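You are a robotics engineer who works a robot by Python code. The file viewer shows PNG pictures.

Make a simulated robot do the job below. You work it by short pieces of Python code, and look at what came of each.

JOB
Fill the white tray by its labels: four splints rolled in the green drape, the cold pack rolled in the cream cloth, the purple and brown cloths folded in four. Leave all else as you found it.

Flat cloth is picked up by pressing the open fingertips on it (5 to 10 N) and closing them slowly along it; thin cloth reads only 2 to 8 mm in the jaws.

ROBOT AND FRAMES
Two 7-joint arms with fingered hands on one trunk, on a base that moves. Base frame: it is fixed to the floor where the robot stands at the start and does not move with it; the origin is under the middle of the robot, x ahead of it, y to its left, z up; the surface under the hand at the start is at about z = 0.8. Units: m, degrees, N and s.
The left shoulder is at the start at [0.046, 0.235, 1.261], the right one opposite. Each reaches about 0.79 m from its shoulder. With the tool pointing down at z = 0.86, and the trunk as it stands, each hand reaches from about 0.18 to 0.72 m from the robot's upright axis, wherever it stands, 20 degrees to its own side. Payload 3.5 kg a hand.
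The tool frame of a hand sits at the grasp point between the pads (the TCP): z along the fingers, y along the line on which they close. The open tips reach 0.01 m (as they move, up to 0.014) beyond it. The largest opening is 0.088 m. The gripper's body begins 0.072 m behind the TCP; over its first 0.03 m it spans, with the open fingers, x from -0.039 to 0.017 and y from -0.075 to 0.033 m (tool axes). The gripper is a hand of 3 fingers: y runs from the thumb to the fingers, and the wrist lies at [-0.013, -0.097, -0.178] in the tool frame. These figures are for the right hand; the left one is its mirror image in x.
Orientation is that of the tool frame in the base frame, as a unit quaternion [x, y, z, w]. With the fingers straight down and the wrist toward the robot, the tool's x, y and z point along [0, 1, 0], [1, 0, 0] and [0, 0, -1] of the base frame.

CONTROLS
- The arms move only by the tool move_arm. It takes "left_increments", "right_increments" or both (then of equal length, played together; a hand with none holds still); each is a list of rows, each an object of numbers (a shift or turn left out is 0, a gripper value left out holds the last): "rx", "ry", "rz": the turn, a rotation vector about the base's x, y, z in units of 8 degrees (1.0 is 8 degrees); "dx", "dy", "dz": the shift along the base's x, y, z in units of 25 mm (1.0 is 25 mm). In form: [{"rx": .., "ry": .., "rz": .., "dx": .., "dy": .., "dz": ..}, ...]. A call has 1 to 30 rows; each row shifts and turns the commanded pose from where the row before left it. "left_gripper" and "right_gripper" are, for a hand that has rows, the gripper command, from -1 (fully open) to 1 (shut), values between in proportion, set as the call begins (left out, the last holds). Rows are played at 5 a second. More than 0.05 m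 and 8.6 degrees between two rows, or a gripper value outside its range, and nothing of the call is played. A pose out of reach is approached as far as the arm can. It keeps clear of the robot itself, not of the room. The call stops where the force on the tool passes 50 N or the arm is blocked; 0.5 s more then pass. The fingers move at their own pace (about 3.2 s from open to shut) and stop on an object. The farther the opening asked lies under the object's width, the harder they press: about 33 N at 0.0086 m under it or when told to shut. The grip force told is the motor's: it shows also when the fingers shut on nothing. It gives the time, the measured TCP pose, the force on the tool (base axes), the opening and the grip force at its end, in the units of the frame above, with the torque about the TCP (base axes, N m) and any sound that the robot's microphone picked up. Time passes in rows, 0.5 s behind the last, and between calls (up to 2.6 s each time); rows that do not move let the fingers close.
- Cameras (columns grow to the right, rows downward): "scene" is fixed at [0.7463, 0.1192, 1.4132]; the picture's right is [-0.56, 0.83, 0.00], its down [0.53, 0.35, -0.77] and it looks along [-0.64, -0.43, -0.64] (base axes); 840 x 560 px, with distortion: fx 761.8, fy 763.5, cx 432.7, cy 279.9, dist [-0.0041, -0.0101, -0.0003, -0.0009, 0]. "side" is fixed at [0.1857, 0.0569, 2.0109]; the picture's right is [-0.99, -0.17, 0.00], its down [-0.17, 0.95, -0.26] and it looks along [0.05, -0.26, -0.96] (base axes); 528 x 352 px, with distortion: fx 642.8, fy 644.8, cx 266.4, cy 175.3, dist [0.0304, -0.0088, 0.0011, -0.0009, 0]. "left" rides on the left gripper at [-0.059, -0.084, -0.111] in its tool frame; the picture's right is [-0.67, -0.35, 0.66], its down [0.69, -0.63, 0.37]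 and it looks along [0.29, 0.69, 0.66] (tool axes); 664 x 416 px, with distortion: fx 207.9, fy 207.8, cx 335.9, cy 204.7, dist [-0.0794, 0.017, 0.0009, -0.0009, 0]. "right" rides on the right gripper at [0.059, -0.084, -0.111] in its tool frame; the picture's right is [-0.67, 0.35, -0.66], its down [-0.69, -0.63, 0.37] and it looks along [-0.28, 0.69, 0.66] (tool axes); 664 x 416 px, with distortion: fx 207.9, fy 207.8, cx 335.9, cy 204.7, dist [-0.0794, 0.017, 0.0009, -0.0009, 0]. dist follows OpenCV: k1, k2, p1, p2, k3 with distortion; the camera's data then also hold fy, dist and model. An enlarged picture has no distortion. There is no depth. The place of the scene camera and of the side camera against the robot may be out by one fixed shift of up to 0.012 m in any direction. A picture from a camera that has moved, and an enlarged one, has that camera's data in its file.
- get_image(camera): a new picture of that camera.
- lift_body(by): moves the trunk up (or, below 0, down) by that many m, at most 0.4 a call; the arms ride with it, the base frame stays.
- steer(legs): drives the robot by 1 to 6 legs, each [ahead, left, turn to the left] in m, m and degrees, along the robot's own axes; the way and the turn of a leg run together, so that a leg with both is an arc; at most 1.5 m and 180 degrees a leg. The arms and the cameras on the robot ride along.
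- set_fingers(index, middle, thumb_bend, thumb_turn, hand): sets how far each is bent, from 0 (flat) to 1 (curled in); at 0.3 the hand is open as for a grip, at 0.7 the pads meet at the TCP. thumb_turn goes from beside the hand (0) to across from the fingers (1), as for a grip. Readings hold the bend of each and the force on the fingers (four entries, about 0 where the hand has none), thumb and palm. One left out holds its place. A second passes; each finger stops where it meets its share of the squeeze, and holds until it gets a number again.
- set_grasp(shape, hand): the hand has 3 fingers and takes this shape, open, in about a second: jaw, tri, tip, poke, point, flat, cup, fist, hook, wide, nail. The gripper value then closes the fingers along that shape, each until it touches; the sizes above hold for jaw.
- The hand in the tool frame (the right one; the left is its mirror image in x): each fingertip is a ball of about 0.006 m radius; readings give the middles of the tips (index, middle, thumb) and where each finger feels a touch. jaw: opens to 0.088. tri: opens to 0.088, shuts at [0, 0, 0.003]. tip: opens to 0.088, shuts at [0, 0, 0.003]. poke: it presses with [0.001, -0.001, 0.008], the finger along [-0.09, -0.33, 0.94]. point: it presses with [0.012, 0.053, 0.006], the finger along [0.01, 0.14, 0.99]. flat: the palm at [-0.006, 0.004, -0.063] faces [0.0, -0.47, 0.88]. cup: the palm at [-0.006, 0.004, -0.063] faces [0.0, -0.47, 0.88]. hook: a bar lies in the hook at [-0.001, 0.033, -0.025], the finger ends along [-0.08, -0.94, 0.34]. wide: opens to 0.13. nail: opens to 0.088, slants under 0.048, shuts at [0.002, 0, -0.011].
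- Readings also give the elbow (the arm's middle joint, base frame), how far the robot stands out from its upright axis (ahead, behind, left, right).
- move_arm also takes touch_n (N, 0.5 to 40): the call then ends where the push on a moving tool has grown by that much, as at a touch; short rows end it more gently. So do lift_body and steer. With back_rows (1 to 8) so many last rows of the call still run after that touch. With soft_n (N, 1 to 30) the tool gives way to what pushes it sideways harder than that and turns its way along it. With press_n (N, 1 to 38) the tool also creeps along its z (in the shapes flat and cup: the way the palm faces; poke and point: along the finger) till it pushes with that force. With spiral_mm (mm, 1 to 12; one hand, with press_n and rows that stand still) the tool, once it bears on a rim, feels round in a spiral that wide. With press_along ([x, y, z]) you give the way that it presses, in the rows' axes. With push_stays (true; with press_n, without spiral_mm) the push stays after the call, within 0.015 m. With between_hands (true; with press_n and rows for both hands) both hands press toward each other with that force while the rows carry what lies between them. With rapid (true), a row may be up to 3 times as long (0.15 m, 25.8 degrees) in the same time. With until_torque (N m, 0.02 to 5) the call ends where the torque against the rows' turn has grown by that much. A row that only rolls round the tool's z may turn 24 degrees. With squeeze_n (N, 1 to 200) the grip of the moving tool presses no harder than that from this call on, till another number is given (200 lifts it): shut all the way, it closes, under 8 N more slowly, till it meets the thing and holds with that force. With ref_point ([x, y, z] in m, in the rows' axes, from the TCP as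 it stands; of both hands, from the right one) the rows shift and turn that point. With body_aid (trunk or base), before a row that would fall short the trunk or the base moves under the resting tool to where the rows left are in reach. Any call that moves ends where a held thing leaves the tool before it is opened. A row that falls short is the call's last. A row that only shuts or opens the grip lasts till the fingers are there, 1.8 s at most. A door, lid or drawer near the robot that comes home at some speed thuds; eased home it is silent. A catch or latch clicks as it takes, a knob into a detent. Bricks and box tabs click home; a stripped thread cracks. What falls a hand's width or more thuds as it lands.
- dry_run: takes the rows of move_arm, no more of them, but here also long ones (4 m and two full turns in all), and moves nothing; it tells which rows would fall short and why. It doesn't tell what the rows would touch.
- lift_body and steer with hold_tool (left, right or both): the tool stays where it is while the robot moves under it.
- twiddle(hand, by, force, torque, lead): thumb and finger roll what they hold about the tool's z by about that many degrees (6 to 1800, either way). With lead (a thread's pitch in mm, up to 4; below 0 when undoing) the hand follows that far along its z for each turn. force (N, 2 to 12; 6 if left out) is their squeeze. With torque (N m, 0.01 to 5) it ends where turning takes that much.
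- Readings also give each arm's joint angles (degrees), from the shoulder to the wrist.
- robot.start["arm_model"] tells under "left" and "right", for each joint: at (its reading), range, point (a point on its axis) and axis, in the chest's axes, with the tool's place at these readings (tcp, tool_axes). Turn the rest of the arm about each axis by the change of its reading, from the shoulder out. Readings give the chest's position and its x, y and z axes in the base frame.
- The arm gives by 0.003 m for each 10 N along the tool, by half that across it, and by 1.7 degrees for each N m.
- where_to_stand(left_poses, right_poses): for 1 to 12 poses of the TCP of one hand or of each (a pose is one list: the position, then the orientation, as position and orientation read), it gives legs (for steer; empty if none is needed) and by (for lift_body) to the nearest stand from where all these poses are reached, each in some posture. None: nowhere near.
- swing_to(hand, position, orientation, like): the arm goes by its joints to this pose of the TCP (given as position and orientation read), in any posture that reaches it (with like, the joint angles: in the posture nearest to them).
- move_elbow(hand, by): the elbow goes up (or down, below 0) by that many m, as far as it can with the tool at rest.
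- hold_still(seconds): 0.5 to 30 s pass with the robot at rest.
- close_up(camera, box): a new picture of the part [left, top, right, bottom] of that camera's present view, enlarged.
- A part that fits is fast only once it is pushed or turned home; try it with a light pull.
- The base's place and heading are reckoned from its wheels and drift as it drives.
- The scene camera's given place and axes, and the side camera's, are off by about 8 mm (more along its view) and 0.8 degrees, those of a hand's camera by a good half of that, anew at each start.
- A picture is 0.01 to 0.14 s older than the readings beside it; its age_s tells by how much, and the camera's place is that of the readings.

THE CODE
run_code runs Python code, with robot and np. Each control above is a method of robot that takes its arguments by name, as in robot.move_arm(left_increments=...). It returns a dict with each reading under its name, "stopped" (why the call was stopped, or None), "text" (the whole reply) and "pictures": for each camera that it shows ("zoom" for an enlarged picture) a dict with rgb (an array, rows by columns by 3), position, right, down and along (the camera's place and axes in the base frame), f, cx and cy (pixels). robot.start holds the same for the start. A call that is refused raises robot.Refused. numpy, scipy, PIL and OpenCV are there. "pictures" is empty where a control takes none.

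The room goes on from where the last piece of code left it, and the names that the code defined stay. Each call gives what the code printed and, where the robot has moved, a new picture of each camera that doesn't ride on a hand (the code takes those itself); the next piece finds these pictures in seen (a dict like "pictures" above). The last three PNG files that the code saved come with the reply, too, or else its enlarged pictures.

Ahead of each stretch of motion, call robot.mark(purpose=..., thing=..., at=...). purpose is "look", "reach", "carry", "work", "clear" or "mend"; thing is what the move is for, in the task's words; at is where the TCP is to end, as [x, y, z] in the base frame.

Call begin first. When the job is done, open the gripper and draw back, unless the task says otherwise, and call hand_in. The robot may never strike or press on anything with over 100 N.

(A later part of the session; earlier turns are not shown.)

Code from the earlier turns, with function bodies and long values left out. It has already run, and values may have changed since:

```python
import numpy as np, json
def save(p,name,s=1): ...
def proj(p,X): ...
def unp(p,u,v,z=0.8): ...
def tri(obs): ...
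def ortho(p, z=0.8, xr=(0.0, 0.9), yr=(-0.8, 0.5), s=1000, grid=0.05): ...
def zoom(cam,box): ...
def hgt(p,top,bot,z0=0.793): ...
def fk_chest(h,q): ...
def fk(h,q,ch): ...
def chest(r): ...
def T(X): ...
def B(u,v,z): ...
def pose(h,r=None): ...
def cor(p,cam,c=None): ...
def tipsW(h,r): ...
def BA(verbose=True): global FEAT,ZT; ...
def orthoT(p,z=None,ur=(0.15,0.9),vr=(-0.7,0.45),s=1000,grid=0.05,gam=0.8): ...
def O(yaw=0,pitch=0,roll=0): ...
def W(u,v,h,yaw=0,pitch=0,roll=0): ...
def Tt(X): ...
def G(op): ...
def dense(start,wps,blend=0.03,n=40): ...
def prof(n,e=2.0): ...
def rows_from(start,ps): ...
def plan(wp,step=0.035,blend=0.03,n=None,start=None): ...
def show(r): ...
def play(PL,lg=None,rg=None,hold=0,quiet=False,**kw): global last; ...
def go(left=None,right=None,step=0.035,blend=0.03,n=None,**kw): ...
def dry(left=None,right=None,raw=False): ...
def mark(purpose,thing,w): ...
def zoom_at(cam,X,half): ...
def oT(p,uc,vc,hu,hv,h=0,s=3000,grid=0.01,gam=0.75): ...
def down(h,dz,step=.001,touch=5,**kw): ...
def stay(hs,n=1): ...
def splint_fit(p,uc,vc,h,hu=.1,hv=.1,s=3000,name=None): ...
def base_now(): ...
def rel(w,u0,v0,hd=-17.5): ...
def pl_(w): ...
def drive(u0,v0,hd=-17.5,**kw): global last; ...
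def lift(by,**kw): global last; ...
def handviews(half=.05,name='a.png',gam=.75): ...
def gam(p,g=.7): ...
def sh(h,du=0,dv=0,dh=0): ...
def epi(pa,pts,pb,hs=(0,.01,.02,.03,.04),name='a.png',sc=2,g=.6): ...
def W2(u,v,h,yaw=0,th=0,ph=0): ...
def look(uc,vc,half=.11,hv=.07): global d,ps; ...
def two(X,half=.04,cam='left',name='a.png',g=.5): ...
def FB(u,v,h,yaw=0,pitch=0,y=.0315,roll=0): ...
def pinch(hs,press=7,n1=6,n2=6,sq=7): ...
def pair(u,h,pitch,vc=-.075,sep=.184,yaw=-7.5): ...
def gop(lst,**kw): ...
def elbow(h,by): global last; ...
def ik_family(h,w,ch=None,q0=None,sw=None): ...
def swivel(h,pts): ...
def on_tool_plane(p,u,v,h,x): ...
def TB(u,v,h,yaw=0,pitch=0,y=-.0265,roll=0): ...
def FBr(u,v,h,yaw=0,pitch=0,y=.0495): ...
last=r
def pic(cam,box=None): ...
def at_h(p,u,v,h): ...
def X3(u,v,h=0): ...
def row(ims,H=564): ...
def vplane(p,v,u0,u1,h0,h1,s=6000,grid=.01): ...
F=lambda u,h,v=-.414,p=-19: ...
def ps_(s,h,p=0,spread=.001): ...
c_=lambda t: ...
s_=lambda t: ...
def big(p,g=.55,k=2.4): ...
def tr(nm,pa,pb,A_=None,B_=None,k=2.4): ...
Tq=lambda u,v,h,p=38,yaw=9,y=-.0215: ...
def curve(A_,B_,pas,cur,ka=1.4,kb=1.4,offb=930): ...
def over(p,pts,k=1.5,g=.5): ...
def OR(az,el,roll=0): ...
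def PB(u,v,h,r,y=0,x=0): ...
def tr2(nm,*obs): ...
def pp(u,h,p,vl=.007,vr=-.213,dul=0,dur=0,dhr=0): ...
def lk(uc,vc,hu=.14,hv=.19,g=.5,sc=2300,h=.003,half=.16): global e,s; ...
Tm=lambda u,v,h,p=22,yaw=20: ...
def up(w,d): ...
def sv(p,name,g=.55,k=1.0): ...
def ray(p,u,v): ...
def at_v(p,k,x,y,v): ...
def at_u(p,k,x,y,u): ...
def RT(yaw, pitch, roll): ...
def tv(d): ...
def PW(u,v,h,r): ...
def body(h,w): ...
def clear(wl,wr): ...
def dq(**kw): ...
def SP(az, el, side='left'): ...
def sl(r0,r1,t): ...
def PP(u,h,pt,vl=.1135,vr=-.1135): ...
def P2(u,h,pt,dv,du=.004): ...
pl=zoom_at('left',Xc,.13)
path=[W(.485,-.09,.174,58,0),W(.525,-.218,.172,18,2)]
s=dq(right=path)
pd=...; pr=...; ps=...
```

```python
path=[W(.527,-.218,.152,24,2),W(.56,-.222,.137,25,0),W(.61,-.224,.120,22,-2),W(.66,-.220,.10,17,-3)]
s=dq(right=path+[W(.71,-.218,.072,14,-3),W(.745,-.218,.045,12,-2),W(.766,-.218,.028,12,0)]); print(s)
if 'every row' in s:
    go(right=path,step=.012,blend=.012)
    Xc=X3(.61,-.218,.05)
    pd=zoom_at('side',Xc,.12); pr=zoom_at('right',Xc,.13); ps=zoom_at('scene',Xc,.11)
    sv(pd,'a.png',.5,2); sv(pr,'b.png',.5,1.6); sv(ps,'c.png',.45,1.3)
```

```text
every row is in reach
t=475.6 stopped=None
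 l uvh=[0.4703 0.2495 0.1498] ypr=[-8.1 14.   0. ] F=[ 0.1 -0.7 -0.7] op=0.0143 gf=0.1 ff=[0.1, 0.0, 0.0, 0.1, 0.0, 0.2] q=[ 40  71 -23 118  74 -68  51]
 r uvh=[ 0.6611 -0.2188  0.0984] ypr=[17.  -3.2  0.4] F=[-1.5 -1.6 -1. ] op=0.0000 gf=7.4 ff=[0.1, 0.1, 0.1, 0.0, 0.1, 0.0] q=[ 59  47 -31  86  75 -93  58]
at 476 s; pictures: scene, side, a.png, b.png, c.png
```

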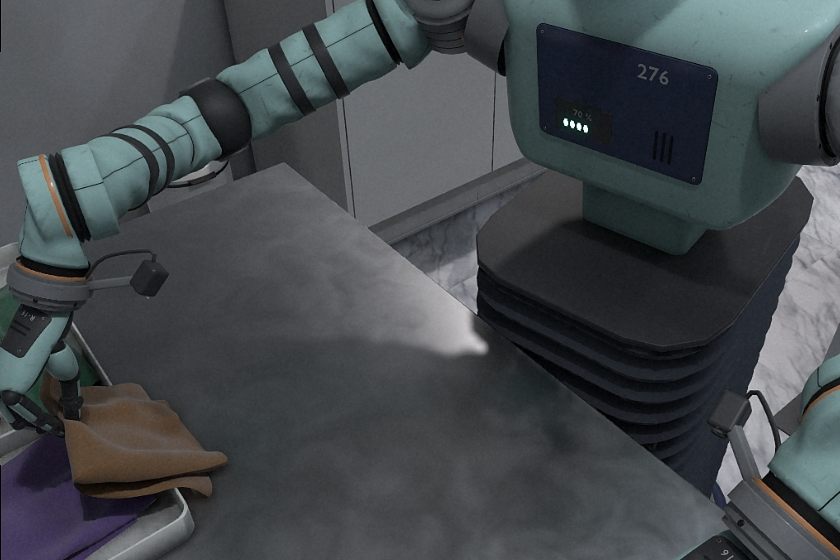

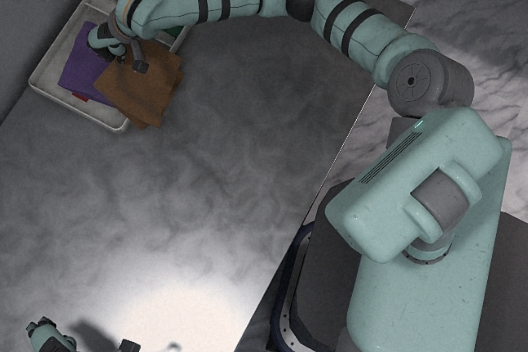

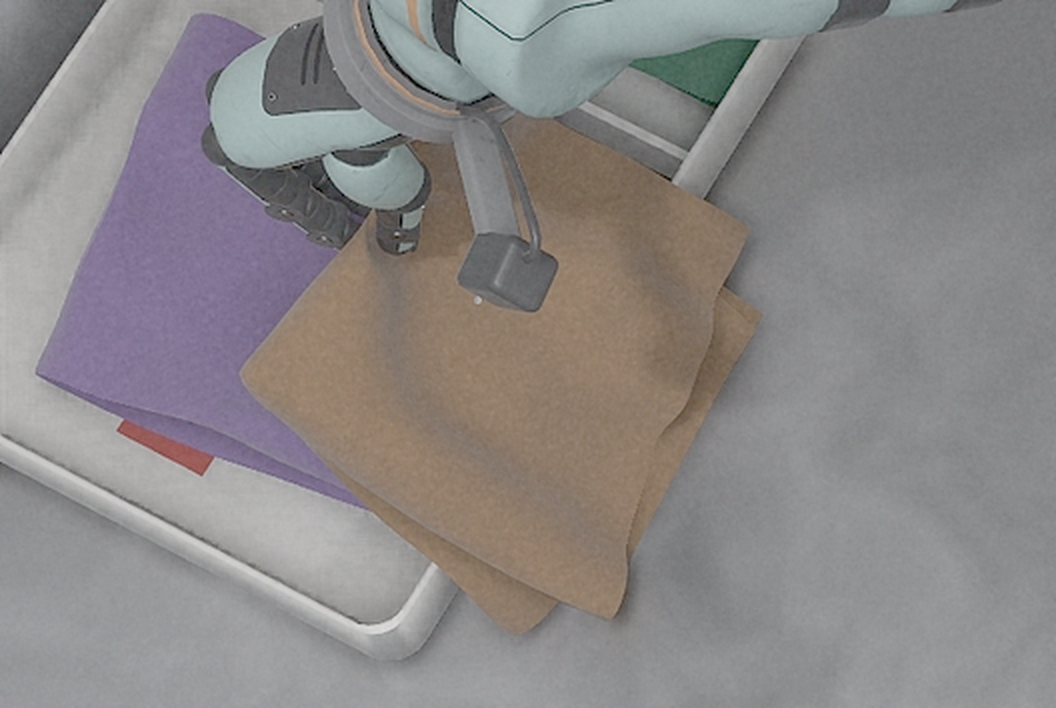

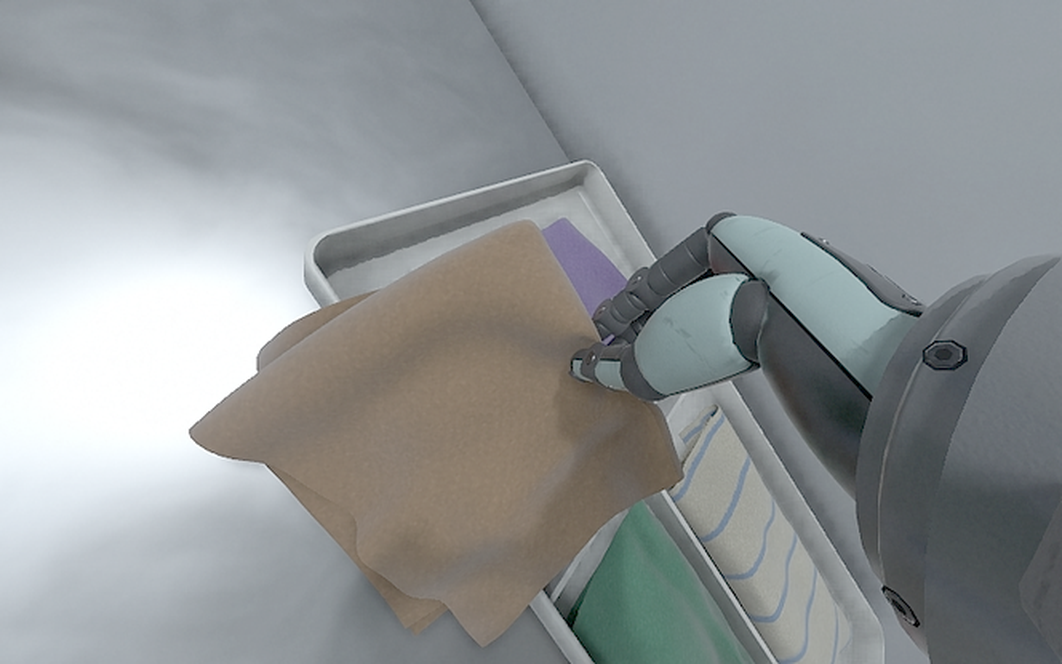

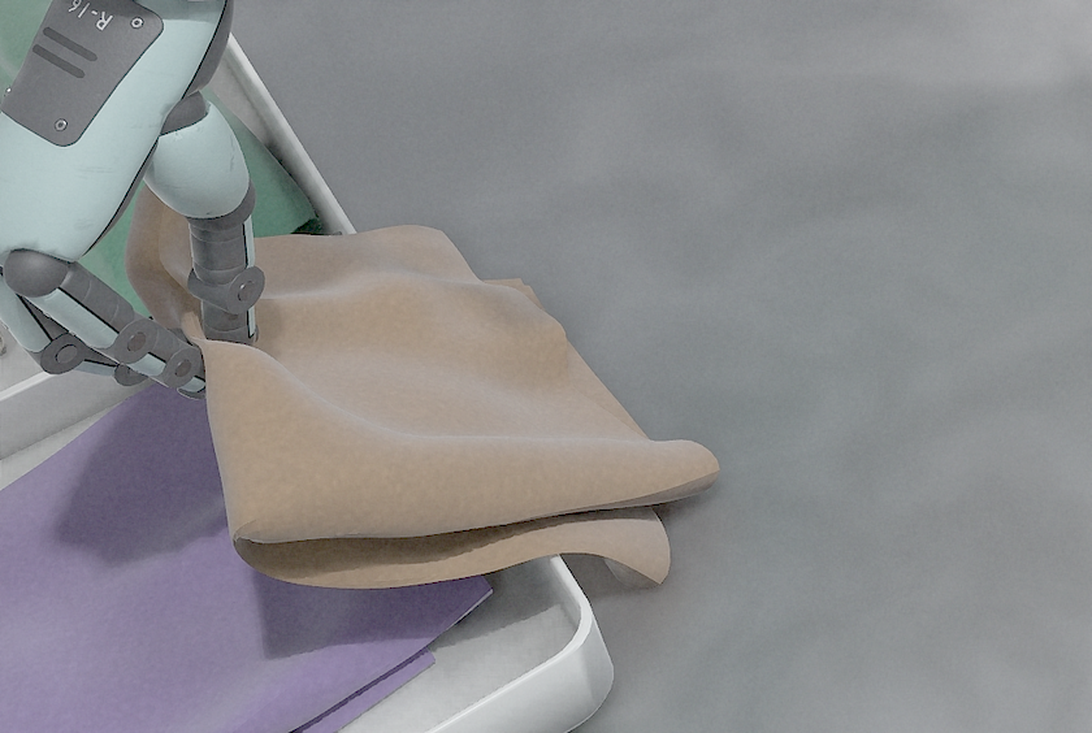

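```python
path=[W(.708,-.222,.074,14,-3),W(.745,-.222,.047,11,-2),W(.768,-.222,.029,9,0)]
s=dq(right=path); print(s)
if 'every row' in s:
    go(right=path,step=.012,blend=.012)
    Xc=X3(.71,-.218,.02)
    pd=zoom_at('side',Xc,.13); pr=zoom_at('right',Xc,.13); ps=pic('scene',[0,380,270,560])
    sv(pd,'a.png',k=2); sv(pr,'b.png',k=1.6); sv(ps,'c.png',k=1.3)
```

```text
every row is in reach
t=478.8 stopped=None
 l uvh=[0.4702 0.2498 0.1496] ypr=[-8.1 14.   0. ] F=[ 0.1 -0.7 -0.6] op=0.0143 gf=0.1 ff=[0.1, 0.0, 0.0, 0.1, 0.0, 0.0] q=[ 40  71 -23 119  74 -68  51]
 r uvh=[ 0.7686 -0.2222  0.0283] ypr=[ 9.  -0.1 -0.1] F=[-1.2  0.1  0.6] op=0.0000 gf=7.5 ff=[0.0, 0.0, 0.0, 0.0, 0.1, 0.1] q=[ 71  32 -34  42  59 -66  38]
at 479 s; pictures: scene, side, a.png, b.png, c.png
```

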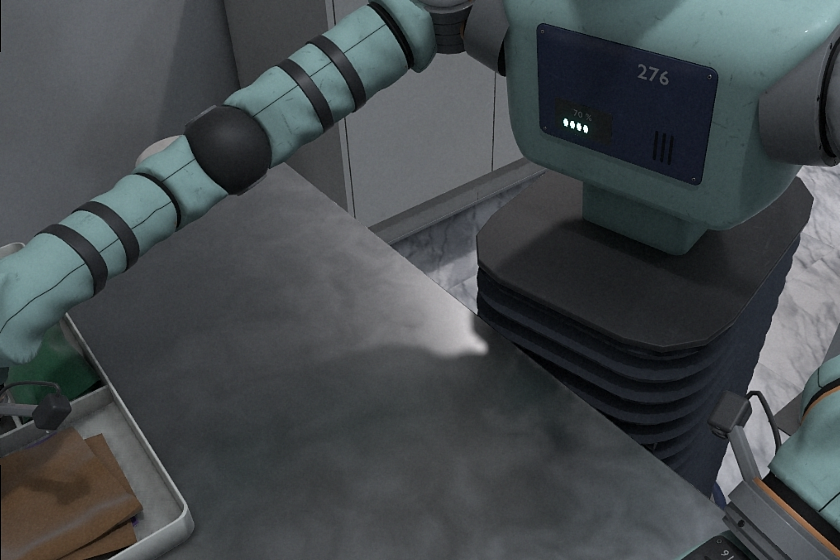

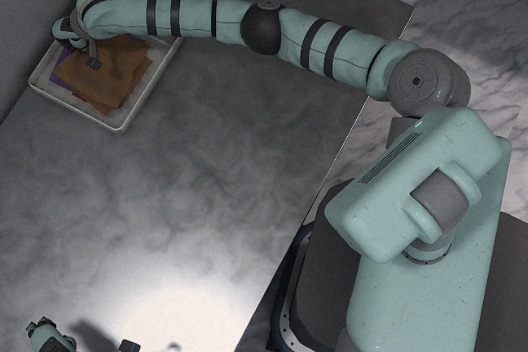

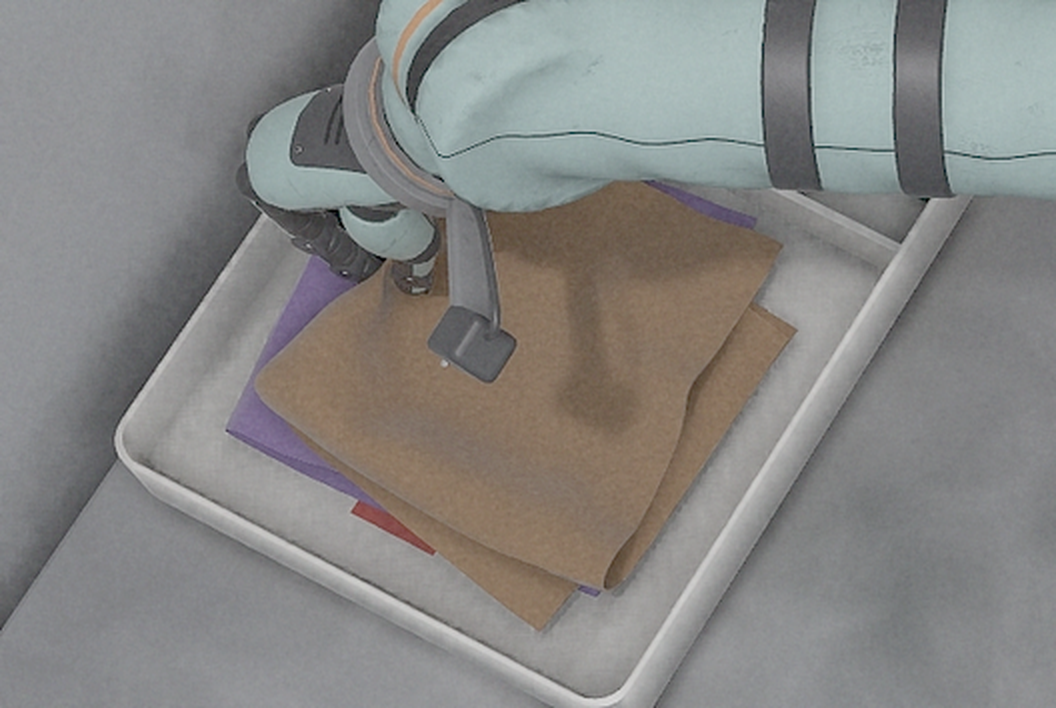

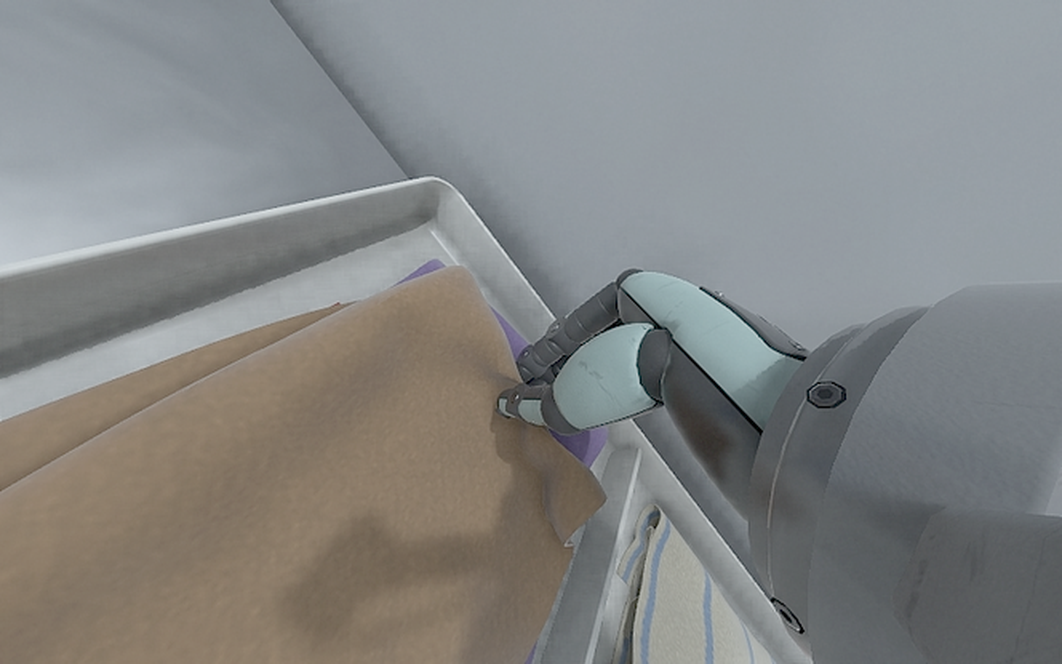

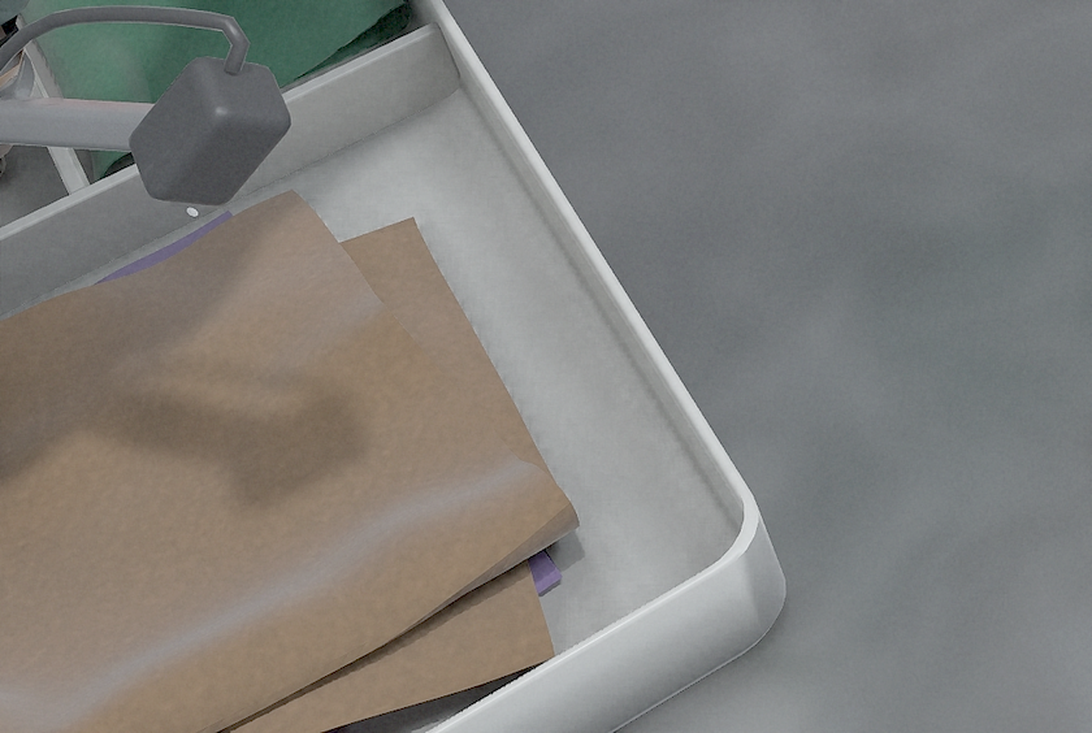

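```python
mark('clear','brown cloth',W(.60,-.25,.19,8,10))
play({'right':[W(.769,-.222,.027,8,0),W(.770,-.222,.026,7,0),W(.771,-.222,.026,6,1),W(.772,-.222,.027,5,2),W(.774,-.222,.029,4,3),W(.777,-.222,.033,4,4)]},rg=G(.020),quiet=True)
path=[W(.777,-.222,.058,4,7),W(.76,-.222,.095,4,9),W(.585,-.27,.19,8,10)]
s=dq(right=path); print(s)
if 'every row' in s:
    go(right=path,step=.025,blend=.015)
Xc=X3(.71,-.218,.01)
pd=zoom_at('side',Xc,.13); pr=zoom_at('right',Xc,.12); ps=pic('scene',[0,380,270,560])
sv(pd,'a.png',k=2); sv(pr,'b.png',k=1.6); sv(ps,'c.png',k=1.3)
```

```text
every row is in reach
t=483.4 stopped=None
 l uvh=[0.4705 0.2494 0.1496] ypr=[-8.1 14.   0. ] F=[-0.1 -0.7 -0.5] op=0.0143 gf=0.1 ff=[0.1, 0.0, 0.0, 0.1, 0.0, 0.0] q=[ 40  71 -23 118  74 -68  50]
 r uvh=[ 0.584  -0.2699  0.1891] ypr=[ 7.8 10.3 -0.1] F=[ 0.3 -0.5 -0.4] op=0.0197 gf=0.1 ff=[0.0, 0.0, 0.0, 0.0, 0.0, 0.1] q=[  49   64  -20  120   76 -104   84]
at 483 s; pictures: scene, side, a.png, b.png, c.png
```

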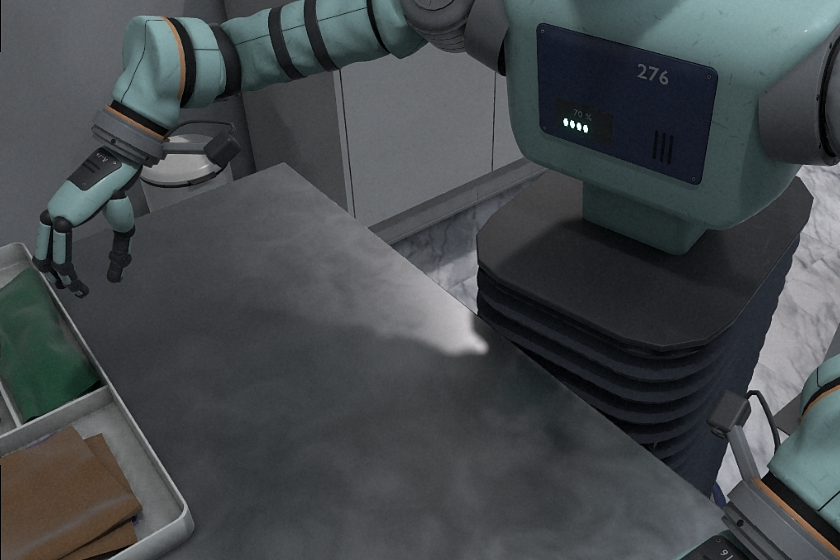

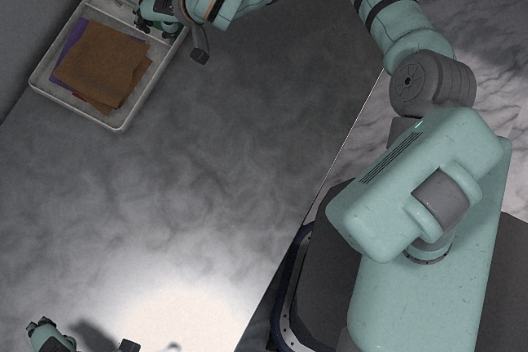

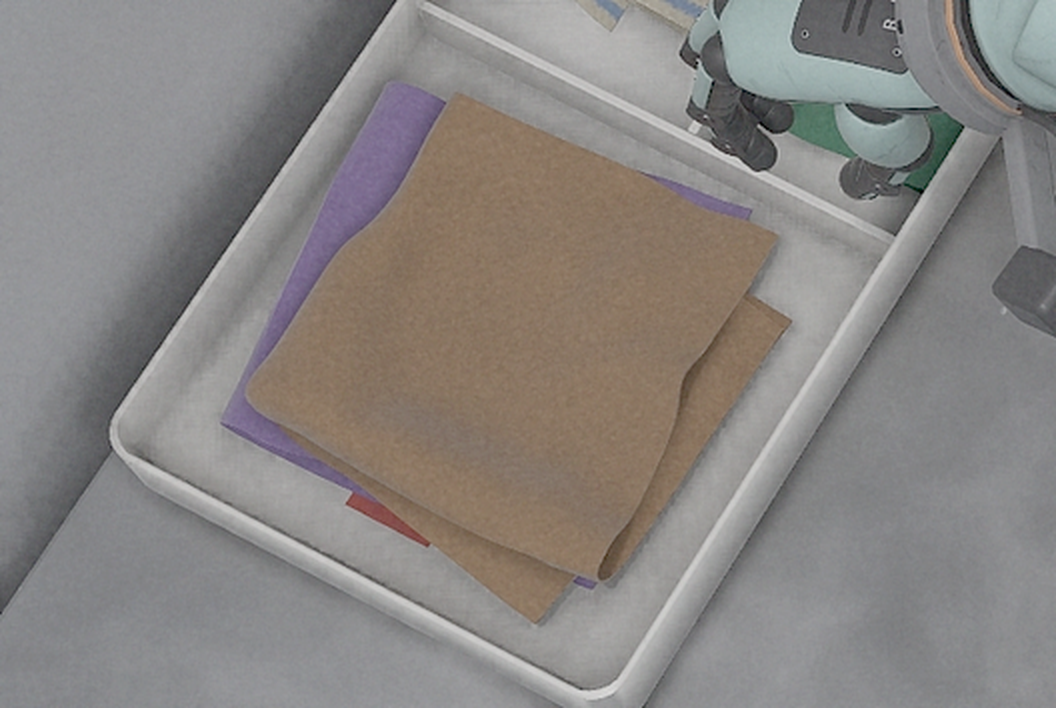

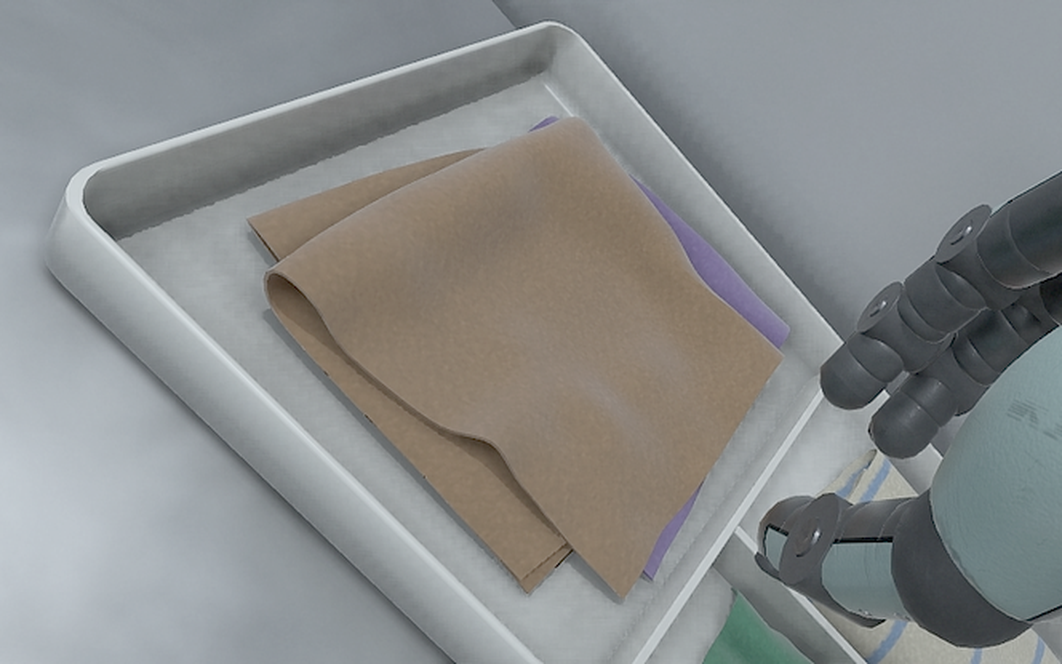

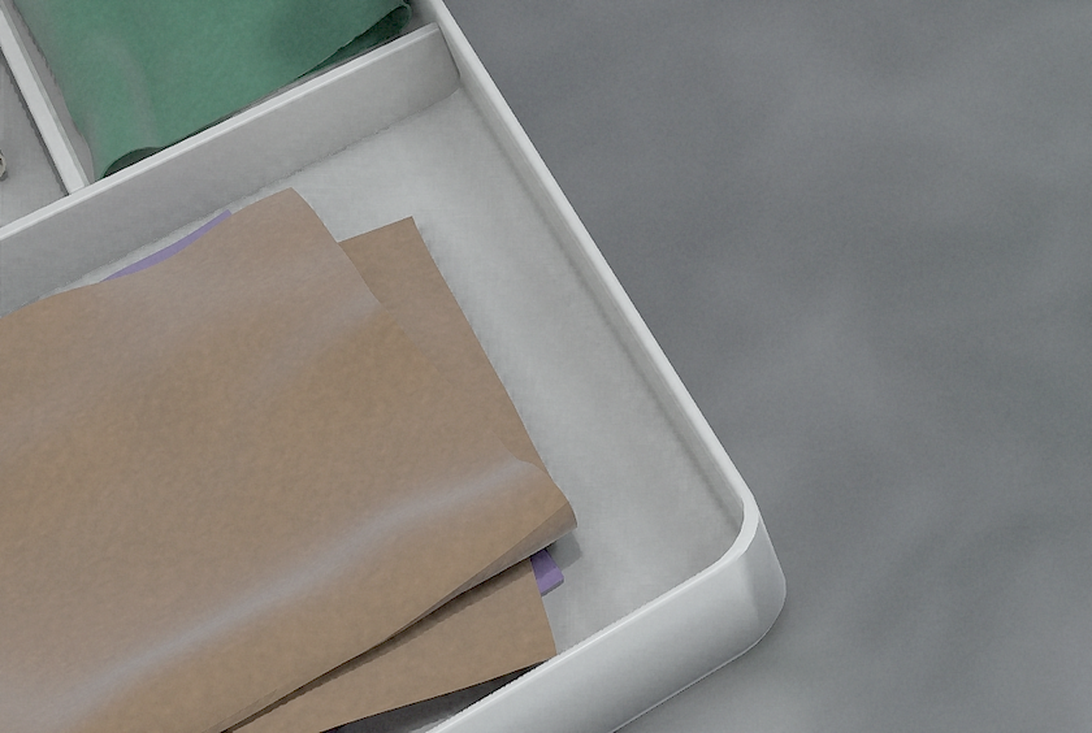

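```python
c1=tr2('top corner',(pr,1.6,622,601),(ps,1.3,291,187))
c2=tr2('lower corners',(pr,1.6,526,591),(ps,1.3,412,217))
c3=tr2('top fold corner',(pd,2,603,580),(ps,1.3,577,520))
c4=tr2('bottom fold corner',(pd,2,538,624),(ps,1.3,555,657))
c5=tr2('crest L',(pd,2,247,398),(pr,1.6,575,118))
c6=tr2('crest R',(pd,2,455,93),(pr,1.6,782,352))
from scipy.spatial import ConvexHull
print('corner gaps',np.linalg.norm((c1-c2)[:2]),np.linalg.norm((c3-c4)[:2]),'area share',ConvexHull(np.array([c1,c2,c3,c4,c5,c6])[:,:2]).volume/.289**2)
sv(pic('right'),'a.png',.55,2); sv(pic('left'),'b.png',.55,2)
pz=zoom_at('right',X3(.71,-.45,.02),.13); sv(pz,'c.png',.55,1.6)
```

```text
top corner [ 0.654  -0.306   0.0049] [0.0012 0.0012]
lower corners [ 0.6331 -0.2779  0.0035] [0.0012 0.0012]
top fold corner [ 0.6372 -0.1543  0.0184] [0.0005 0.0005]
bottom fold corner [ 0.6537 -0.1315  0.008 ] [0.0001 0.0001]
crest L [ 0.7852 -0.1522  0.0246] [0.0008 0.0008]
crest R [ 0.7825 -0.2903  0.027 ] [0.0011 0.0011]
corner gaps 0.03501479140586241 0.028157038494667837 area share 0.2767787734032551
at 483 s; pictures: a.png, b.png, c.png
```

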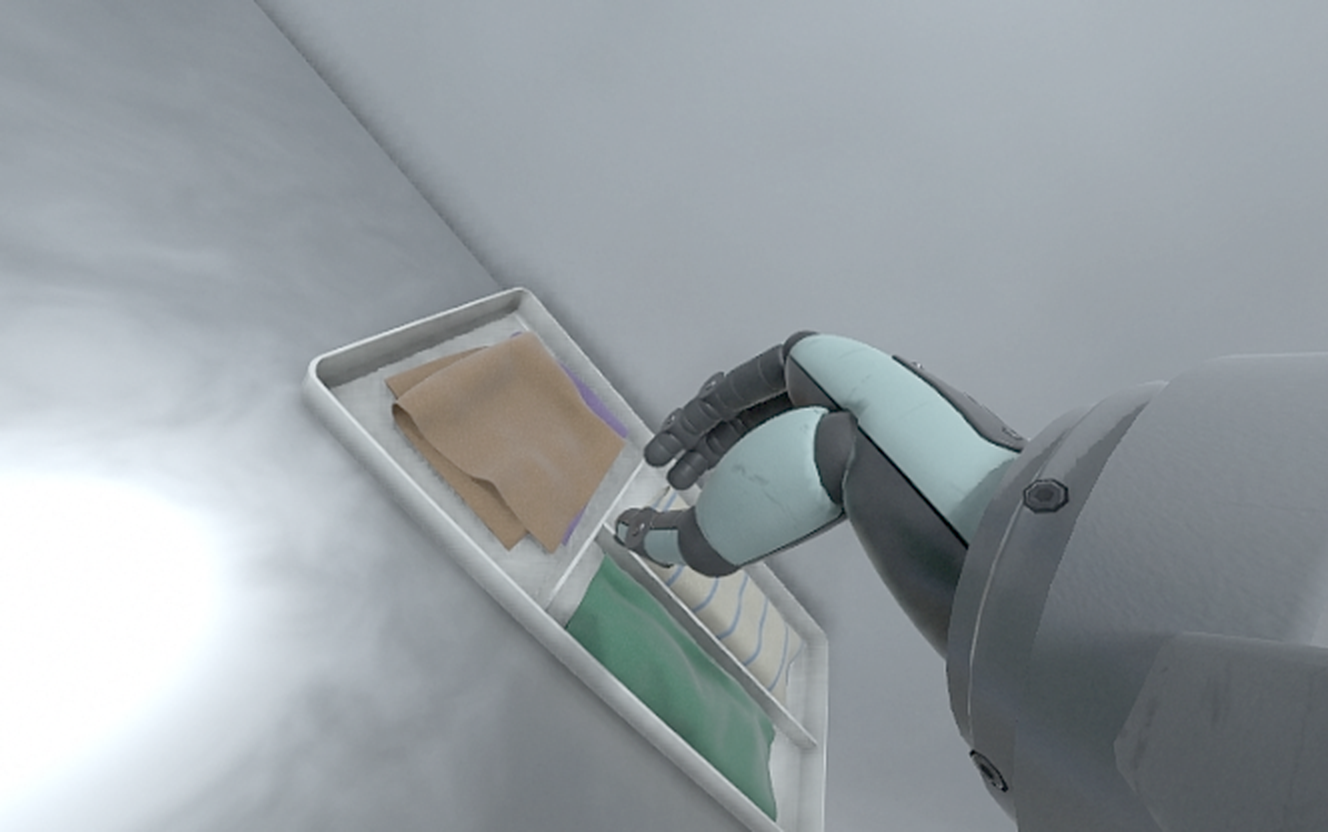

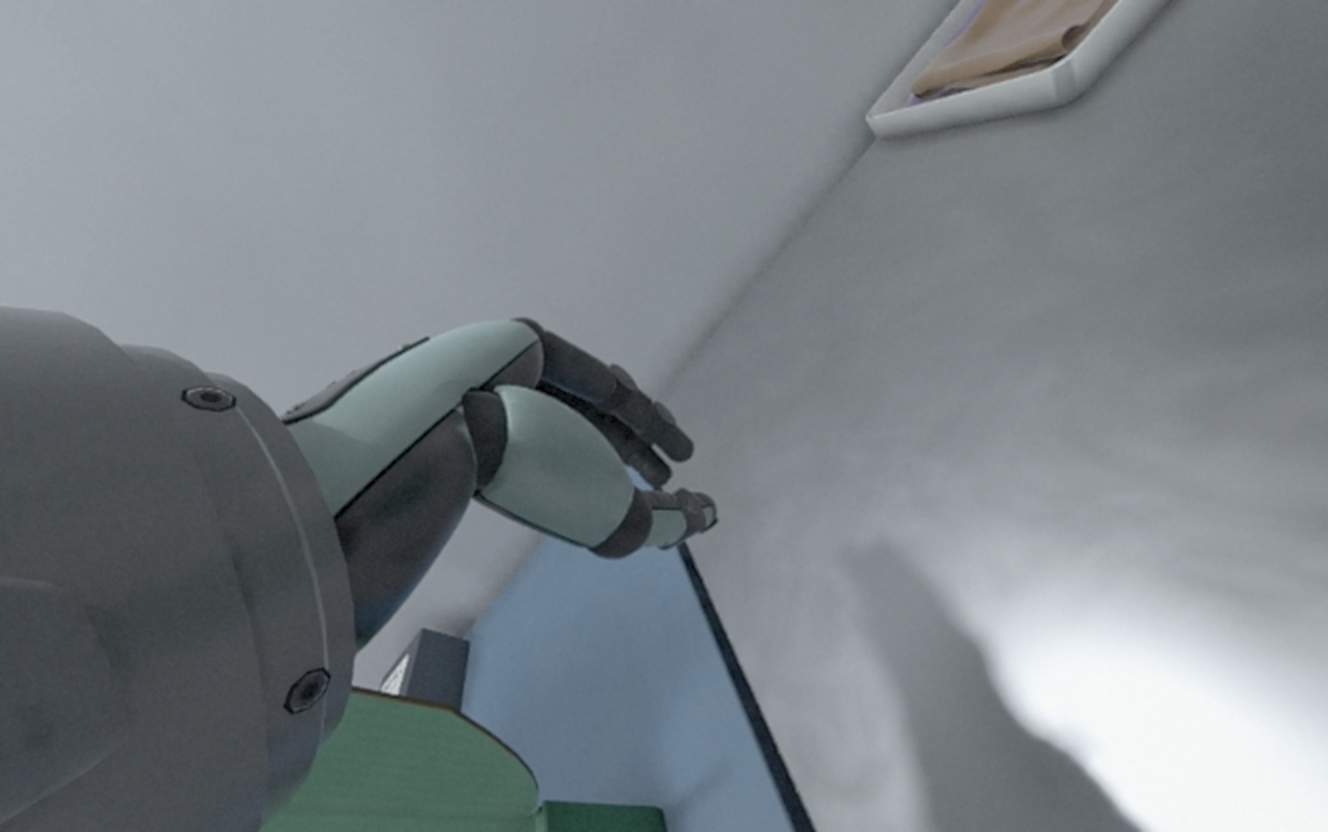

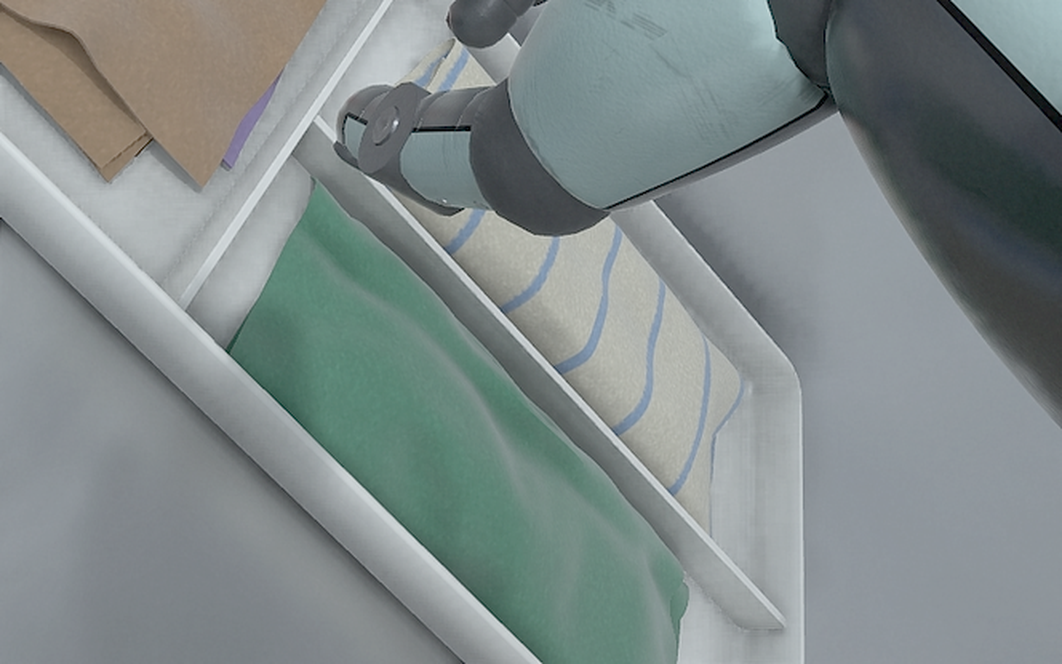

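```python
Rp=[W(.53,-.27,.21,10,12)]; Lp=[W(.46,.235,.18,-8,14)]
s=dq(left=Lp,right=Rp); print(s)
if 'every row' in s:
    mark('clear','white tray',Rp[0])
    go(left=Lp,right=Rp,n=10,lg=-1,rg=-1,hold=2)
Xc=X3(.71,-.36,.01)
pr=zoom_at('right',Xc,.2); pd=pic('side',[10,0,230,147]); ps=pic('scene',[0,230,300,560])
sv(pr,'a.png',k=1.6); sv(pd,'b.png',k=2); sv(ps,'c.png',k=1.2)
```

```text
every row is in reach
t=486.4 stopped=None
 l uvh=[0.4608 0.2354 0.1784] ypr=[-8.1 14.   0. ] F=[-1.9 -1.6  0.6] op=0.0818 gf=0.1 ff=[0.0, 0.0, 0.0, 0.1, 0.0, 0.1] q=[ 44  73 -22 122  77 -72  56]
 r uvh=[ 0.53   -0.27    0.2109] ypr=[10.1 12.  -0.1] F=[ 1.4  0.  -0.7] op=0.0824 gf=0.1 ff=[0.1, 0.0, 0.0, 0.0, 0.0, 0.1] q=[  46   71  -17  132   82 -106   92]
at 486 s; pictures: scene, side, a.png, b.png, c.png
```

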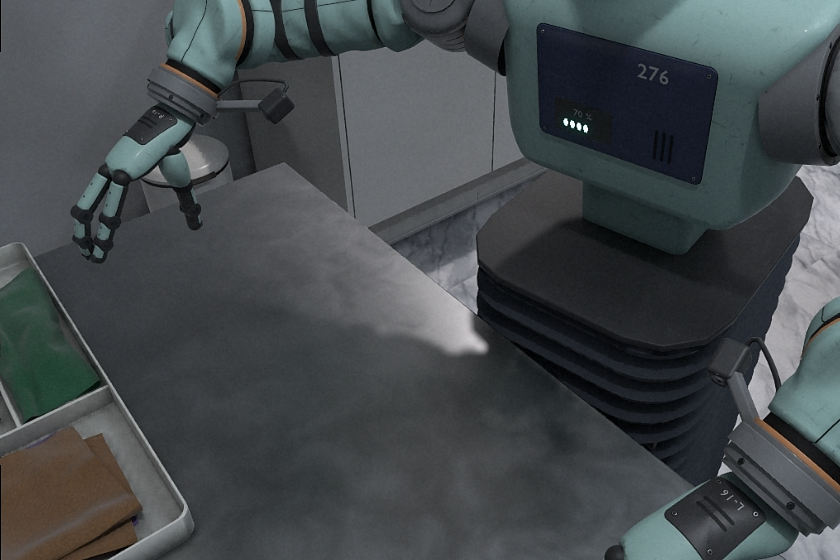

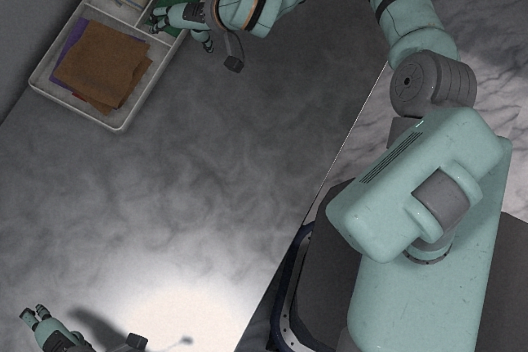

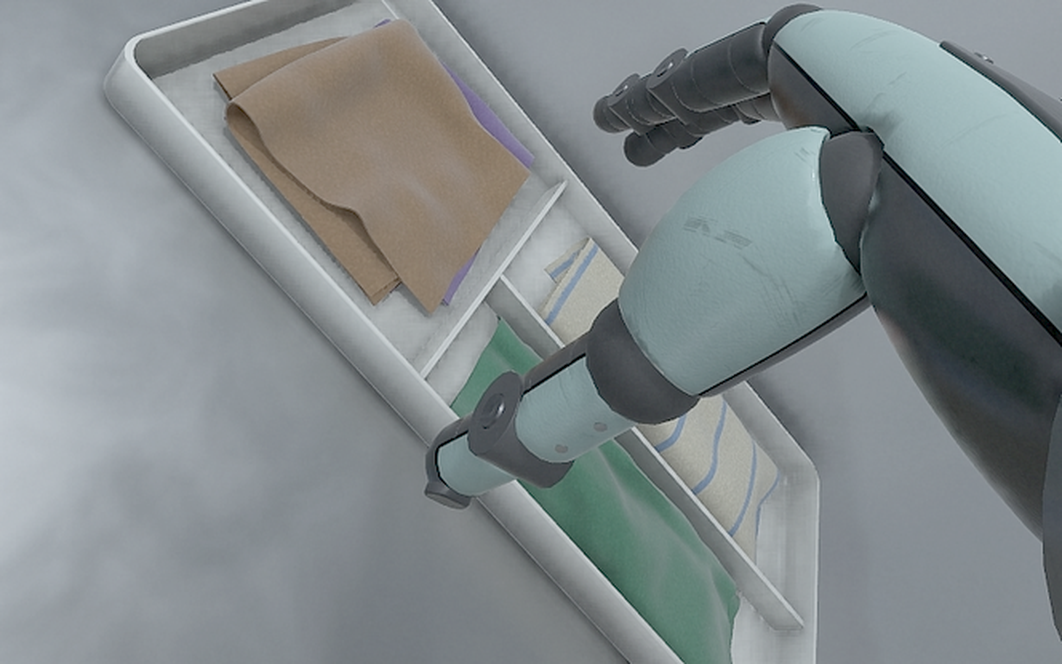

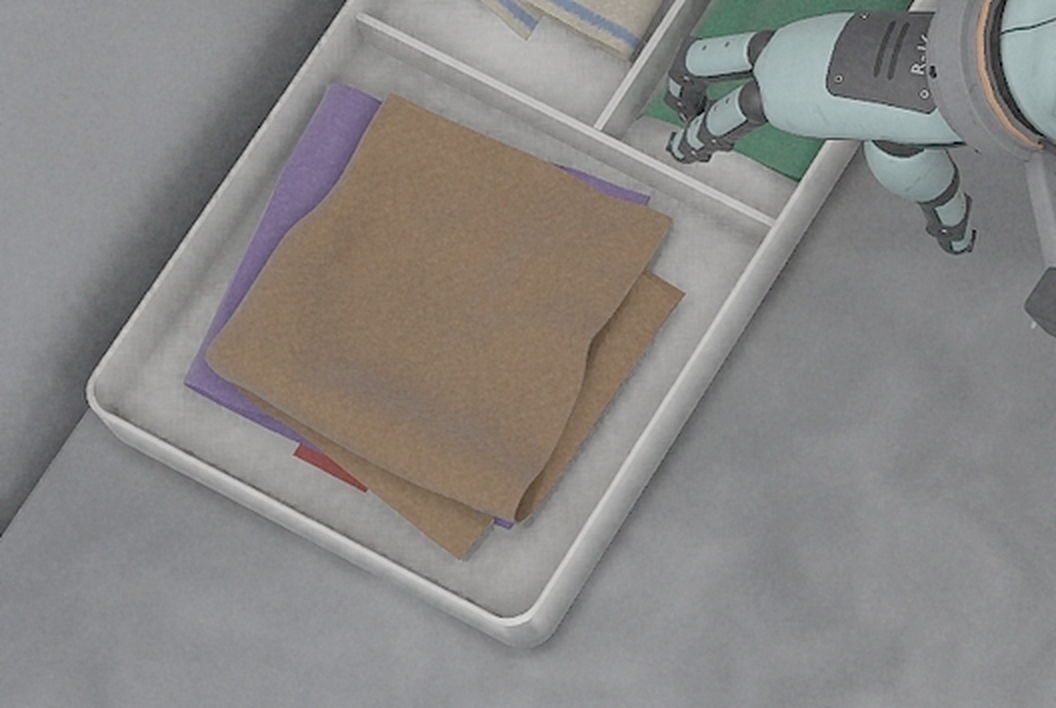

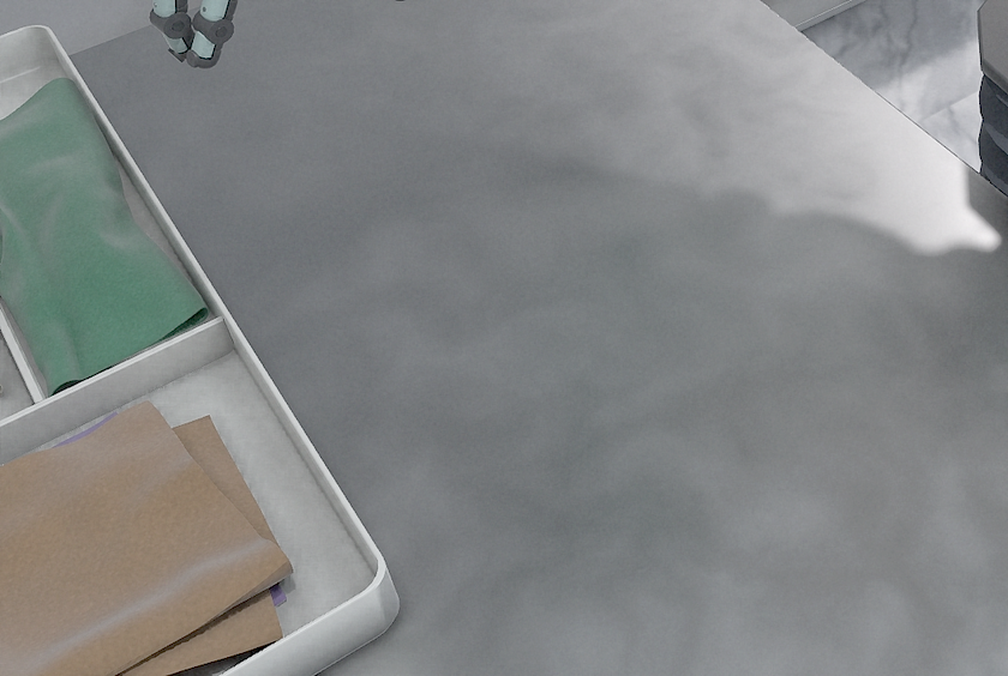

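Request:
hand_in()

```text
Handed in.
```

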